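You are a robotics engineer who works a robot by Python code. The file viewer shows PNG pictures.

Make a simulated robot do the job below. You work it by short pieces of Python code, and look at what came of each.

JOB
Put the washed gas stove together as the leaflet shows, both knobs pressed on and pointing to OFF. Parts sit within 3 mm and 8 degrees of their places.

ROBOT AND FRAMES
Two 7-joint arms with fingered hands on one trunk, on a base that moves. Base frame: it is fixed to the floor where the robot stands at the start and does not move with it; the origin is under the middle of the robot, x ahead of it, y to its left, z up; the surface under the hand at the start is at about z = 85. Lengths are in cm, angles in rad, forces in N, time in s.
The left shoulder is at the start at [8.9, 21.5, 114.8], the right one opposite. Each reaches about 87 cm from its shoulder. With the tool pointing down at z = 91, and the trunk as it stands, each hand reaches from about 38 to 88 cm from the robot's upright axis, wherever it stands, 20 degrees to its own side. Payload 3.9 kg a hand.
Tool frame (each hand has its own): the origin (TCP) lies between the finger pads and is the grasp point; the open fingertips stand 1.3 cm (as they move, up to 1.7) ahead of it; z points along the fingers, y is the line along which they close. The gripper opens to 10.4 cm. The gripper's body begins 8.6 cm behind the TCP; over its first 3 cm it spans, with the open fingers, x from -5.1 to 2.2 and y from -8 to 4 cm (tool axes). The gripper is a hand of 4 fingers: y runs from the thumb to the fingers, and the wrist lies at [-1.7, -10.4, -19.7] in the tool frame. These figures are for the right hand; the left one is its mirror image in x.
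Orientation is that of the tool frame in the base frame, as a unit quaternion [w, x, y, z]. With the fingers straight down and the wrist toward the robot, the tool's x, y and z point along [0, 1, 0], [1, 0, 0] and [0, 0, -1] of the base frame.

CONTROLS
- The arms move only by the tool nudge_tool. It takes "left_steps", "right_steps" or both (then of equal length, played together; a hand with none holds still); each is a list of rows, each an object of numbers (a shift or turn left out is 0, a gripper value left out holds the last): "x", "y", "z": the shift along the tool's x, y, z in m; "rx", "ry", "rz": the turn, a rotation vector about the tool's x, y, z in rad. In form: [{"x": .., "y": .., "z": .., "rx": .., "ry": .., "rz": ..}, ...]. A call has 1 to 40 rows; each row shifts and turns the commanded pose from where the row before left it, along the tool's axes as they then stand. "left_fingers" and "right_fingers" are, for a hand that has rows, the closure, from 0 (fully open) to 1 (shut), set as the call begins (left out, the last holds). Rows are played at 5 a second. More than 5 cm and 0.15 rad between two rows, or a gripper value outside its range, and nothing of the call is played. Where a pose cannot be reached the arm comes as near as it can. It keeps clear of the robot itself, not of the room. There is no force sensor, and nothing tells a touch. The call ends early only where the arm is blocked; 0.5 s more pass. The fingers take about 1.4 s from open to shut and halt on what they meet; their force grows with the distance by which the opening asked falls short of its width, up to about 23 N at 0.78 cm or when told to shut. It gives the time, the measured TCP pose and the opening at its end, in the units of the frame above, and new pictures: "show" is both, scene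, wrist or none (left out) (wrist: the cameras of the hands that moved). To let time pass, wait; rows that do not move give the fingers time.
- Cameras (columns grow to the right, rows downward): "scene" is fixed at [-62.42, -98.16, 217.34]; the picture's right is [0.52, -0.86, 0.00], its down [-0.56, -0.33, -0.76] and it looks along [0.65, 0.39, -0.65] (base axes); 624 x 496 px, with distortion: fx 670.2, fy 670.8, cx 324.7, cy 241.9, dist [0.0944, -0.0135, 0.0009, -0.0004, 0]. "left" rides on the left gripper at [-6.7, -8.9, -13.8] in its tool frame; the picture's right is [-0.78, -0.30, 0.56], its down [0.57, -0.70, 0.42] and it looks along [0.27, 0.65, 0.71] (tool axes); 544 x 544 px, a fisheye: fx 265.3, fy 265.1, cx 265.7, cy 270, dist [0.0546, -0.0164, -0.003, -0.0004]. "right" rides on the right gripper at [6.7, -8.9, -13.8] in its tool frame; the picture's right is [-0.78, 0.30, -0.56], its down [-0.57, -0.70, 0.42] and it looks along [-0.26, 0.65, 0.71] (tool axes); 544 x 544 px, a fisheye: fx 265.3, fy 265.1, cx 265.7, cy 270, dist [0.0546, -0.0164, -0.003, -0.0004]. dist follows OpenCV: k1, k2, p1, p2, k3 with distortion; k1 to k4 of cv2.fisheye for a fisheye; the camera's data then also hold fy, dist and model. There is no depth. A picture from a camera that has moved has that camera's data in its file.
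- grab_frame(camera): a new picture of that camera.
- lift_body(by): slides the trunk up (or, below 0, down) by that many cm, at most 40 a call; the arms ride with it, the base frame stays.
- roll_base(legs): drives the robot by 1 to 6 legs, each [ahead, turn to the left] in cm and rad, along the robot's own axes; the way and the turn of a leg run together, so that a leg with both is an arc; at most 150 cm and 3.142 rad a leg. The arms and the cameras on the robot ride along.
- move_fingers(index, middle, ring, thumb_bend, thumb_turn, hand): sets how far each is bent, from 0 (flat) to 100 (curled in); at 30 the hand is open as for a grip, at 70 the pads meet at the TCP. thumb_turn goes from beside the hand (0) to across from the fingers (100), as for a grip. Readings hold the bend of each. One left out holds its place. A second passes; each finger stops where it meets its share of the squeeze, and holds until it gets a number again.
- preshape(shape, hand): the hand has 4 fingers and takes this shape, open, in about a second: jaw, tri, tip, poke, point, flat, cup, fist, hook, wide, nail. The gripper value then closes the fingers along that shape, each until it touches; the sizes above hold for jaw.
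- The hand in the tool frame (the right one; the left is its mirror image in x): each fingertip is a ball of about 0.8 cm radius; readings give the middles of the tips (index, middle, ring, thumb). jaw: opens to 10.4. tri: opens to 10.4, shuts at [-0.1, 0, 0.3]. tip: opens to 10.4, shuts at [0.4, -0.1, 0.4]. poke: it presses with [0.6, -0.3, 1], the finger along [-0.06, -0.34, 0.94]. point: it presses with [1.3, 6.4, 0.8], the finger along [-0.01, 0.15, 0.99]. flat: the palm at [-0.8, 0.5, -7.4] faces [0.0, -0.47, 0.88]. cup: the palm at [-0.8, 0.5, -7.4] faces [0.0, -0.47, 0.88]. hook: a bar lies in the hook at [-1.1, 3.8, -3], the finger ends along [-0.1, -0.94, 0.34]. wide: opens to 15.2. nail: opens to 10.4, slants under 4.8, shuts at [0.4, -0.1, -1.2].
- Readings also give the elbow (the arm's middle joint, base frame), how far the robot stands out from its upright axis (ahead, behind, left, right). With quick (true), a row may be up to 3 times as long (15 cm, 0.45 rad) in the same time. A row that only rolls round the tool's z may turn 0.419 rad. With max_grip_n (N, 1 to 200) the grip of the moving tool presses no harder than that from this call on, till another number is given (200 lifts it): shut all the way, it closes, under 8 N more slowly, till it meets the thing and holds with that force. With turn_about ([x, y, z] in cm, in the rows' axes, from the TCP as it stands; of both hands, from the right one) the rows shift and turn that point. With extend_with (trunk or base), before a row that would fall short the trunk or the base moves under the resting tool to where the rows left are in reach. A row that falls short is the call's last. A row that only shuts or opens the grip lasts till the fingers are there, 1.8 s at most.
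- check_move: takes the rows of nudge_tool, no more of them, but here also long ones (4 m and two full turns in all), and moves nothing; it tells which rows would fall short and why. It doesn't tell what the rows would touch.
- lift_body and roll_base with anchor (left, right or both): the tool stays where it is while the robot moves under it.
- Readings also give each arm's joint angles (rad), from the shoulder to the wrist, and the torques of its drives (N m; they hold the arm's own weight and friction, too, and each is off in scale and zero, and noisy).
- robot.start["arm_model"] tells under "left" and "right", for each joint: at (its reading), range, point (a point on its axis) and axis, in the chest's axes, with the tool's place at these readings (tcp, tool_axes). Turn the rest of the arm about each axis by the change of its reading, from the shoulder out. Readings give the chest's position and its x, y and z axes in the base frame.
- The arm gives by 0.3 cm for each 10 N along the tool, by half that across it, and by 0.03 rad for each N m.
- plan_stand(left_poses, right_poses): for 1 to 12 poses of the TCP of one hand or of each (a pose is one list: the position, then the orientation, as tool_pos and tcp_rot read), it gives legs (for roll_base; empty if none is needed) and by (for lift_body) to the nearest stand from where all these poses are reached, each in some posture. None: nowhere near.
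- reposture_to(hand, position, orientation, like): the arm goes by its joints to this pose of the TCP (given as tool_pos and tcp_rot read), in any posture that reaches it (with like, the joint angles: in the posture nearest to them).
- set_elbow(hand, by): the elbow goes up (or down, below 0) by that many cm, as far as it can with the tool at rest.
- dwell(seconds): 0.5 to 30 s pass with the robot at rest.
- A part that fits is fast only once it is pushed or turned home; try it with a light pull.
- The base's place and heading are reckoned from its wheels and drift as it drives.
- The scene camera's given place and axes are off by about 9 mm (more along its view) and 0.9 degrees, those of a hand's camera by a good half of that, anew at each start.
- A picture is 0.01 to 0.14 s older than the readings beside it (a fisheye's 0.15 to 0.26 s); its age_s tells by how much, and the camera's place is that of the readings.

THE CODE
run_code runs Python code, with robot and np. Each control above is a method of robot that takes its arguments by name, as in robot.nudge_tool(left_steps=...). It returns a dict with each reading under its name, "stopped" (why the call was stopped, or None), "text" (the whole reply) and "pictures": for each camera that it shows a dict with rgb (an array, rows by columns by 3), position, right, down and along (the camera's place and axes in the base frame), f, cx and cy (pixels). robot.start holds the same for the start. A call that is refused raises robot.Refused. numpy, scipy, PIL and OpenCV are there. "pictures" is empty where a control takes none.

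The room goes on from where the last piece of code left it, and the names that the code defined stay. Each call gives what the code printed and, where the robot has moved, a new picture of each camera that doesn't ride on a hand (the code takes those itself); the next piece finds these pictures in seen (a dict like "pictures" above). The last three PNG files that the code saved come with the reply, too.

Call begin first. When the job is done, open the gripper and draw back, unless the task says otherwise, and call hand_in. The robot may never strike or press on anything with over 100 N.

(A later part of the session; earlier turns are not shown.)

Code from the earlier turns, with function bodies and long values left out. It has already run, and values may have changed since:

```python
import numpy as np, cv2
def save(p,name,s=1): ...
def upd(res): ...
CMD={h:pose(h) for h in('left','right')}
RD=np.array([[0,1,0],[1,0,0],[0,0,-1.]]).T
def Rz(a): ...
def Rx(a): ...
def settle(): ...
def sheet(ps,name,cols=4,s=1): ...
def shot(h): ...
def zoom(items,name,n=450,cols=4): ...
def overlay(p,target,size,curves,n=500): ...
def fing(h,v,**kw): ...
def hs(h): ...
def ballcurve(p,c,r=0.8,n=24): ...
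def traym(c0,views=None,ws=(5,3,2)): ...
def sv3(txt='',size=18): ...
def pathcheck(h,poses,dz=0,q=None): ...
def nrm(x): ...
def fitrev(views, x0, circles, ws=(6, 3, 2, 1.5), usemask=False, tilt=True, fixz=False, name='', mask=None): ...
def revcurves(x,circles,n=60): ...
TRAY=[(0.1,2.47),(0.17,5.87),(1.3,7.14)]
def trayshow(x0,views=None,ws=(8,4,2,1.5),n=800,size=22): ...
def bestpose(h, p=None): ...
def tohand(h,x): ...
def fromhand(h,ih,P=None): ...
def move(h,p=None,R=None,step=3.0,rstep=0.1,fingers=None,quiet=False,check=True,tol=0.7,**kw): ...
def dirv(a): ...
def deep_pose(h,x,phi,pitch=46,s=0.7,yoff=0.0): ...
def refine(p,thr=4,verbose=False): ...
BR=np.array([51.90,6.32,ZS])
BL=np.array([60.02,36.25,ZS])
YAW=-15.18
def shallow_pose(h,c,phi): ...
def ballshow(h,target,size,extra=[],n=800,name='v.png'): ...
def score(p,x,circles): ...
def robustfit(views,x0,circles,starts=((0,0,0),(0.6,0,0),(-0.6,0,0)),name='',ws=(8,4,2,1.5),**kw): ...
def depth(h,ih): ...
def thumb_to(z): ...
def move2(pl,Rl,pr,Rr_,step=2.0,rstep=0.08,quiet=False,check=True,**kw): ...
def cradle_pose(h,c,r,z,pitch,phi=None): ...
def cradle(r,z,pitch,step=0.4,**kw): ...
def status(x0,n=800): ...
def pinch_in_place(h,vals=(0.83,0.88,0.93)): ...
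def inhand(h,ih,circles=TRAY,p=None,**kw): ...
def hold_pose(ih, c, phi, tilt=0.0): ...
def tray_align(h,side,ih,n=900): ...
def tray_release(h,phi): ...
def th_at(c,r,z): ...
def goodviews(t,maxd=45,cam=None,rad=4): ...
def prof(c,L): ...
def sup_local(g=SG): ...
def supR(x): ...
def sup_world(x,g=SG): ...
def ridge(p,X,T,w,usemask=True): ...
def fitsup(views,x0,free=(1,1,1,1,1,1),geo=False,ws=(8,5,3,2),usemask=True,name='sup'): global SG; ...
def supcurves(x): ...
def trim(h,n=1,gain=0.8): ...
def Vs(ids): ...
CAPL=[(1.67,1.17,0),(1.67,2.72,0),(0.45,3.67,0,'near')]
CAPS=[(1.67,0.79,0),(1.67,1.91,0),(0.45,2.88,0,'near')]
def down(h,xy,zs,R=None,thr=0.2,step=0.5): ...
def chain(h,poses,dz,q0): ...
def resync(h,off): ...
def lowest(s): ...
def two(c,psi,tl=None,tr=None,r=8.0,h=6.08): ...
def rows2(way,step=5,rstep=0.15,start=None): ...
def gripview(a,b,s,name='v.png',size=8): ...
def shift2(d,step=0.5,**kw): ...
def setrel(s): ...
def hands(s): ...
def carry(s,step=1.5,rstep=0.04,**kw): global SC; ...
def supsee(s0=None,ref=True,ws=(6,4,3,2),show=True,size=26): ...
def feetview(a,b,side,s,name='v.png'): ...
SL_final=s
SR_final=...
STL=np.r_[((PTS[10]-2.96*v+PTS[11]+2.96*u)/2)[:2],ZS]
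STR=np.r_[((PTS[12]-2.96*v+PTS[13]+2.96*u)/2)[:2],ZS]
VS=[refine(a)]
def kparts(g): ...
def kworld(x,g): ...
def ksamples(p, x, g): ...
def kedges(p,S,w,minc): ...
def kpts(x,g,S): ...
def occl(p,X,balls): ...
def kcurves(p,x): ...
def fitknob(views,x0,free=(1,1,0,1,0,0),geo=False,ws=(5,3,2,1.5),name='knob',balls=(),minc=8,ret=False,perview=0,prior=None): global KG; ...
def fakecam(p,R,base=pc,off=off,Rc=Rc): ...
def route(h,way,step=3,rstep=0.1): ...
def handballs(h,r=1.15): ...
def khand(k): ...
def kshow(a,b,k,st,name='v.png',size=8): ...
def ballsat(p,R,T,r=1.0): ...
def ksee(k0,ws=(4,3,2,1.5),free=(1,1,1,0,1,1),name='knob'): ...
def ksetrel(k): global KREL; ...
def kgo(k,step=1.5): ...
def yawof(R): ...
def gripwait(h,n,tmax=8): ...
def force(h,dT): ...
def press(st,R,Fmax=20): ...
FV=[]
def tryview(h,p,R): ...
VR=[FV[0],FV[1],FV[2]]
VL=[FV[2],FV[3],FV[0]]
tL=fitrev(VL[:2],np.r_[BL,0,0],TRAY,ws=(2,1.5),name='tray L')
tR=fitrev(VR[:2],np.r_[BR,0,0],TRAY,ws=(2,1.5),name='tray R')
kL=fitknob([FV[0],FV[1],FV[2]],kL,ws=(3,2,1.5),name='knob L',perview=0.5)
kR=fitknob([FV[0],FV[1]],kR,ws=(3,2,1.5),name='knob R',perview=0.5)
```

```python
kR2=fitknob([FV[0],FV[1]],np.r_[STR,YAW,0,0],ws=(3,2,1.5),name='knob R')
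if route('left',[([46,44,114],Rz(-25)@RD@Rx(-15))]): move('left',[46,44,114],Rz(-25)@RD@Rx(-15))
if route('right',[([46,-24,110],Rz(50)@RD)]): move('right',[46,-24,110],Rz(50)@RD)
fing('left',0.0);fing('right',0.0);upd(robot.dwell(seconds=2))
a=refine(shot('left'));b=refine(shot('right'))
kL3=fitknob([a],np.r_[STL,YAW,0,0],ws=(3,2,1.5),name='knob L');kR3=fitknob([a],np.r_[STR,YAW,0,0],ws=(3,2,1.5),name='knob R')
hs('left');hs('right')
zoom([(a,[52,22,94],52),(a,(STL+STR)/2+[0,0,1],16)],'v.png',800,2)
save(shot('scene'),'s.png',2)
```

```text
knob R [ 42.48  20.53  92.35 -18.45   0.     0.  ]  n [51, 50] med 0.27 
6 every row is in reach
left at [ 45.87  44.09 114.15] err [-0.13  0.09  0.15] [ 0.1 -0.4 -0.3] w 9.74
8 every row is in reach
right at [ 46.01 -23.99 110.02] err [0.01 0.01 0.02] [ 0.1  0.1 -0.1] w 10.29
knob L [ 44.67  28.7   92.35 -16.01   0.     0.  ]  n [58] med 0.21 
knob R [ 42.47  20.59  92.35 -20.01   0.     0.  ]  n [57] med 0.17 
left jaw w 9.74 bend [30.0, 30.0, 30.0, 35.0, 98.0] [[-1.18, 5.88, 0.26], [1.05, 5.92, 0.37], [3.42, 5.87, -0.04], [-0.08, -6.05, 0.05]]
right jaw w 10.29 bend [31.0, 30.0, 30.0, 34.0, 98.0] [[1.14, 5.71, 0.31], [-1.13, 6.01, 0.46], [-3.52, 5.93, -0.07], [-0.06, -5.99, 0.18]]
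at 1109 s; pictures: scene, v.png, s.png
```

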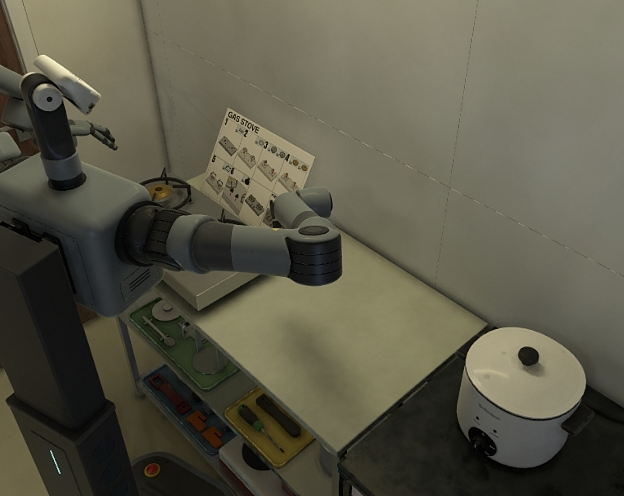

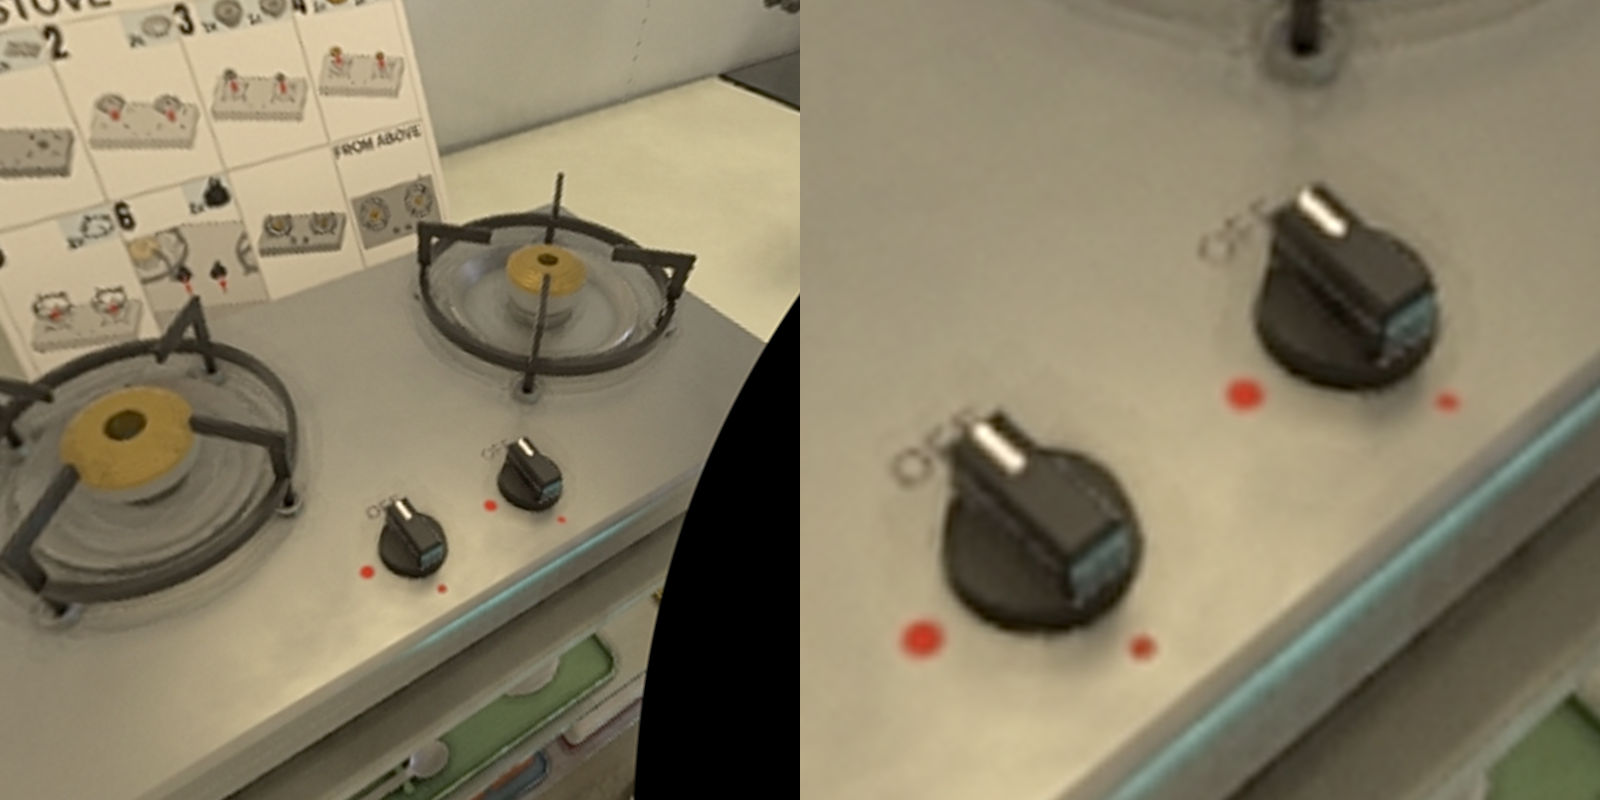

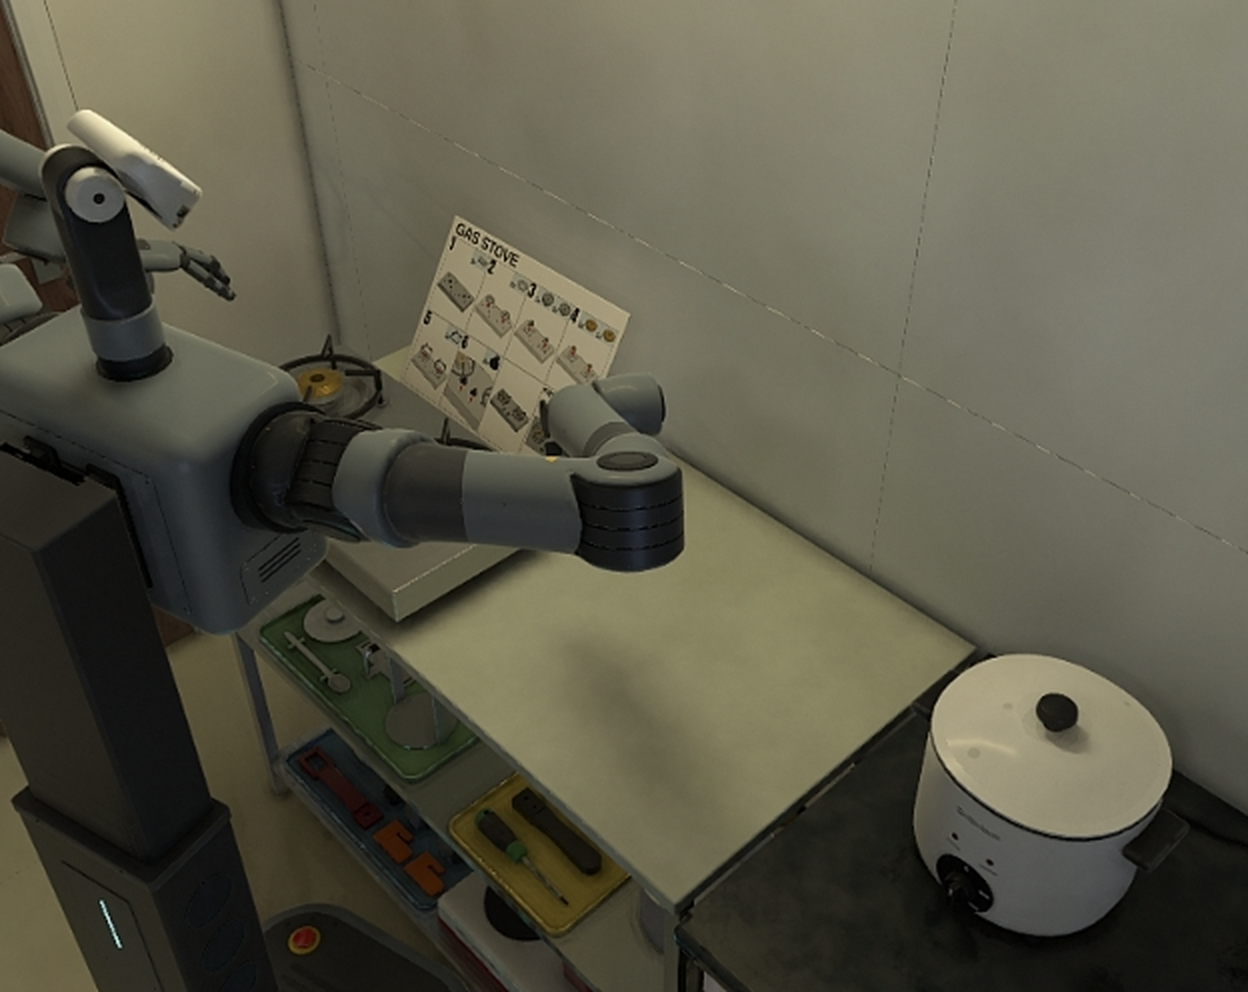

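```python
way=[([50,0,110],Rz(40)@RD),([53,22,106],Rz(40)@RD)]
if route('right',way):
    for p,R in way: move('right',p,R)
    settle();b=refine(shot('right'),verbose=True);print(b['position'])
    kL4=fitknob([b],np.r_[STL,YAW,0,0],ws=(3,2,1.5),name='knob L');kR4=fitknob([b],np.r_[STR,YAW,0,0],ws=(3,2,1.5),name='knob R')
    line=lambda s: np.array([s+[0,0,2.42]+t*dirv(YAW) for t in np.linspace(-2,2.5,19)])
    sheet([overlay(b,s+[0,0,2.4],7,[line(s)],800) for s in (STL,STR)],'v.png',2)
    move('right',[50,0,111],Rz(45)@RD);move('right',[46,-24,111],Rz(50)@RD);settle()
```

```text
17 every row is in reach
right at [ 49.99   0.07 109.82] err [-0.01  0.07 -0.18] [0.1 0.2 0.2] w 10.29
right at [ 53.03  21.9  105.91] err [ 0.03 -0.1  -0.09] [0.  0.1 0.2] w 10.29
refine 6 [ 0.001 -0.048  0.043] [ 0.05  -0.072 -0.049]
[ 41.921  21.283 119.194]
knob L [ 44.69  28.65  92.35 -11.39   0.     0.  ]  n [55] med 0.26 
knob R [ 42.5   20.6   92.35 -20.37   0.     0.  ]  n [54] med 0.21 
right at [ 49.99   0.13 110.72] err [-0.01  0.13 -0.28] [-0.1  0.1  0.1] w 10.29
right at [ 46.16 -24.05 110.81] err [ 0.16 -0.05 -0.19] [ 0.1 -0.1 -0.2] w 10.29
at 1124 s; pictures: scene, v.png
```

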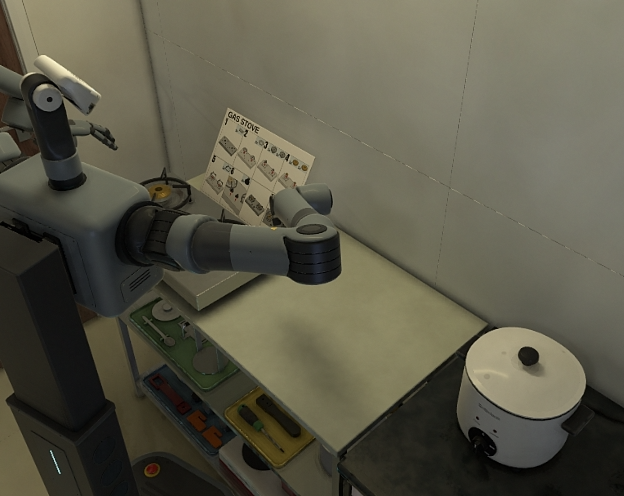

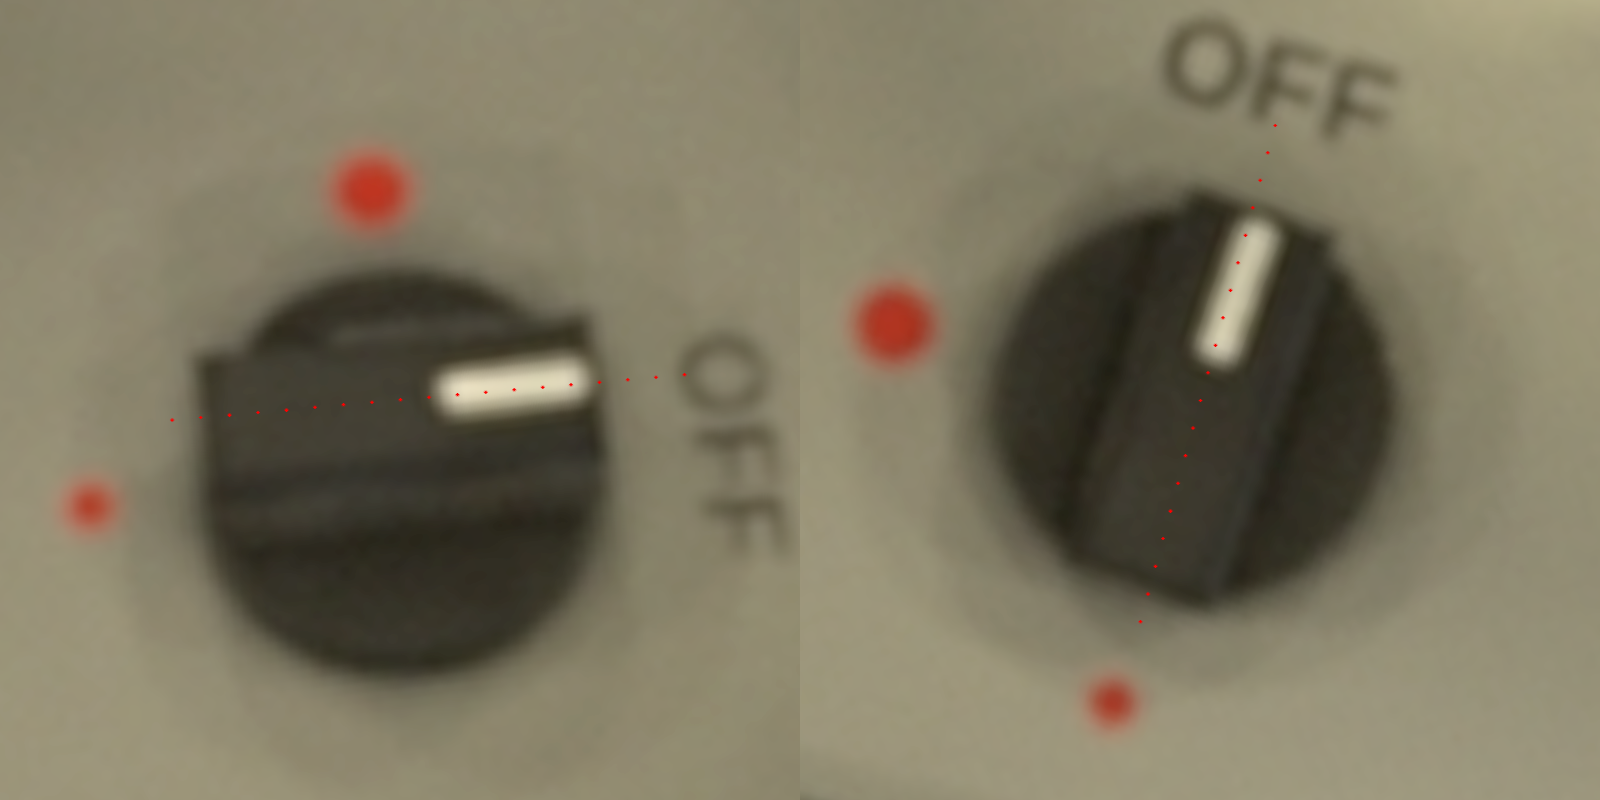

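Request:
hand_in()

```text
Handed in.
```

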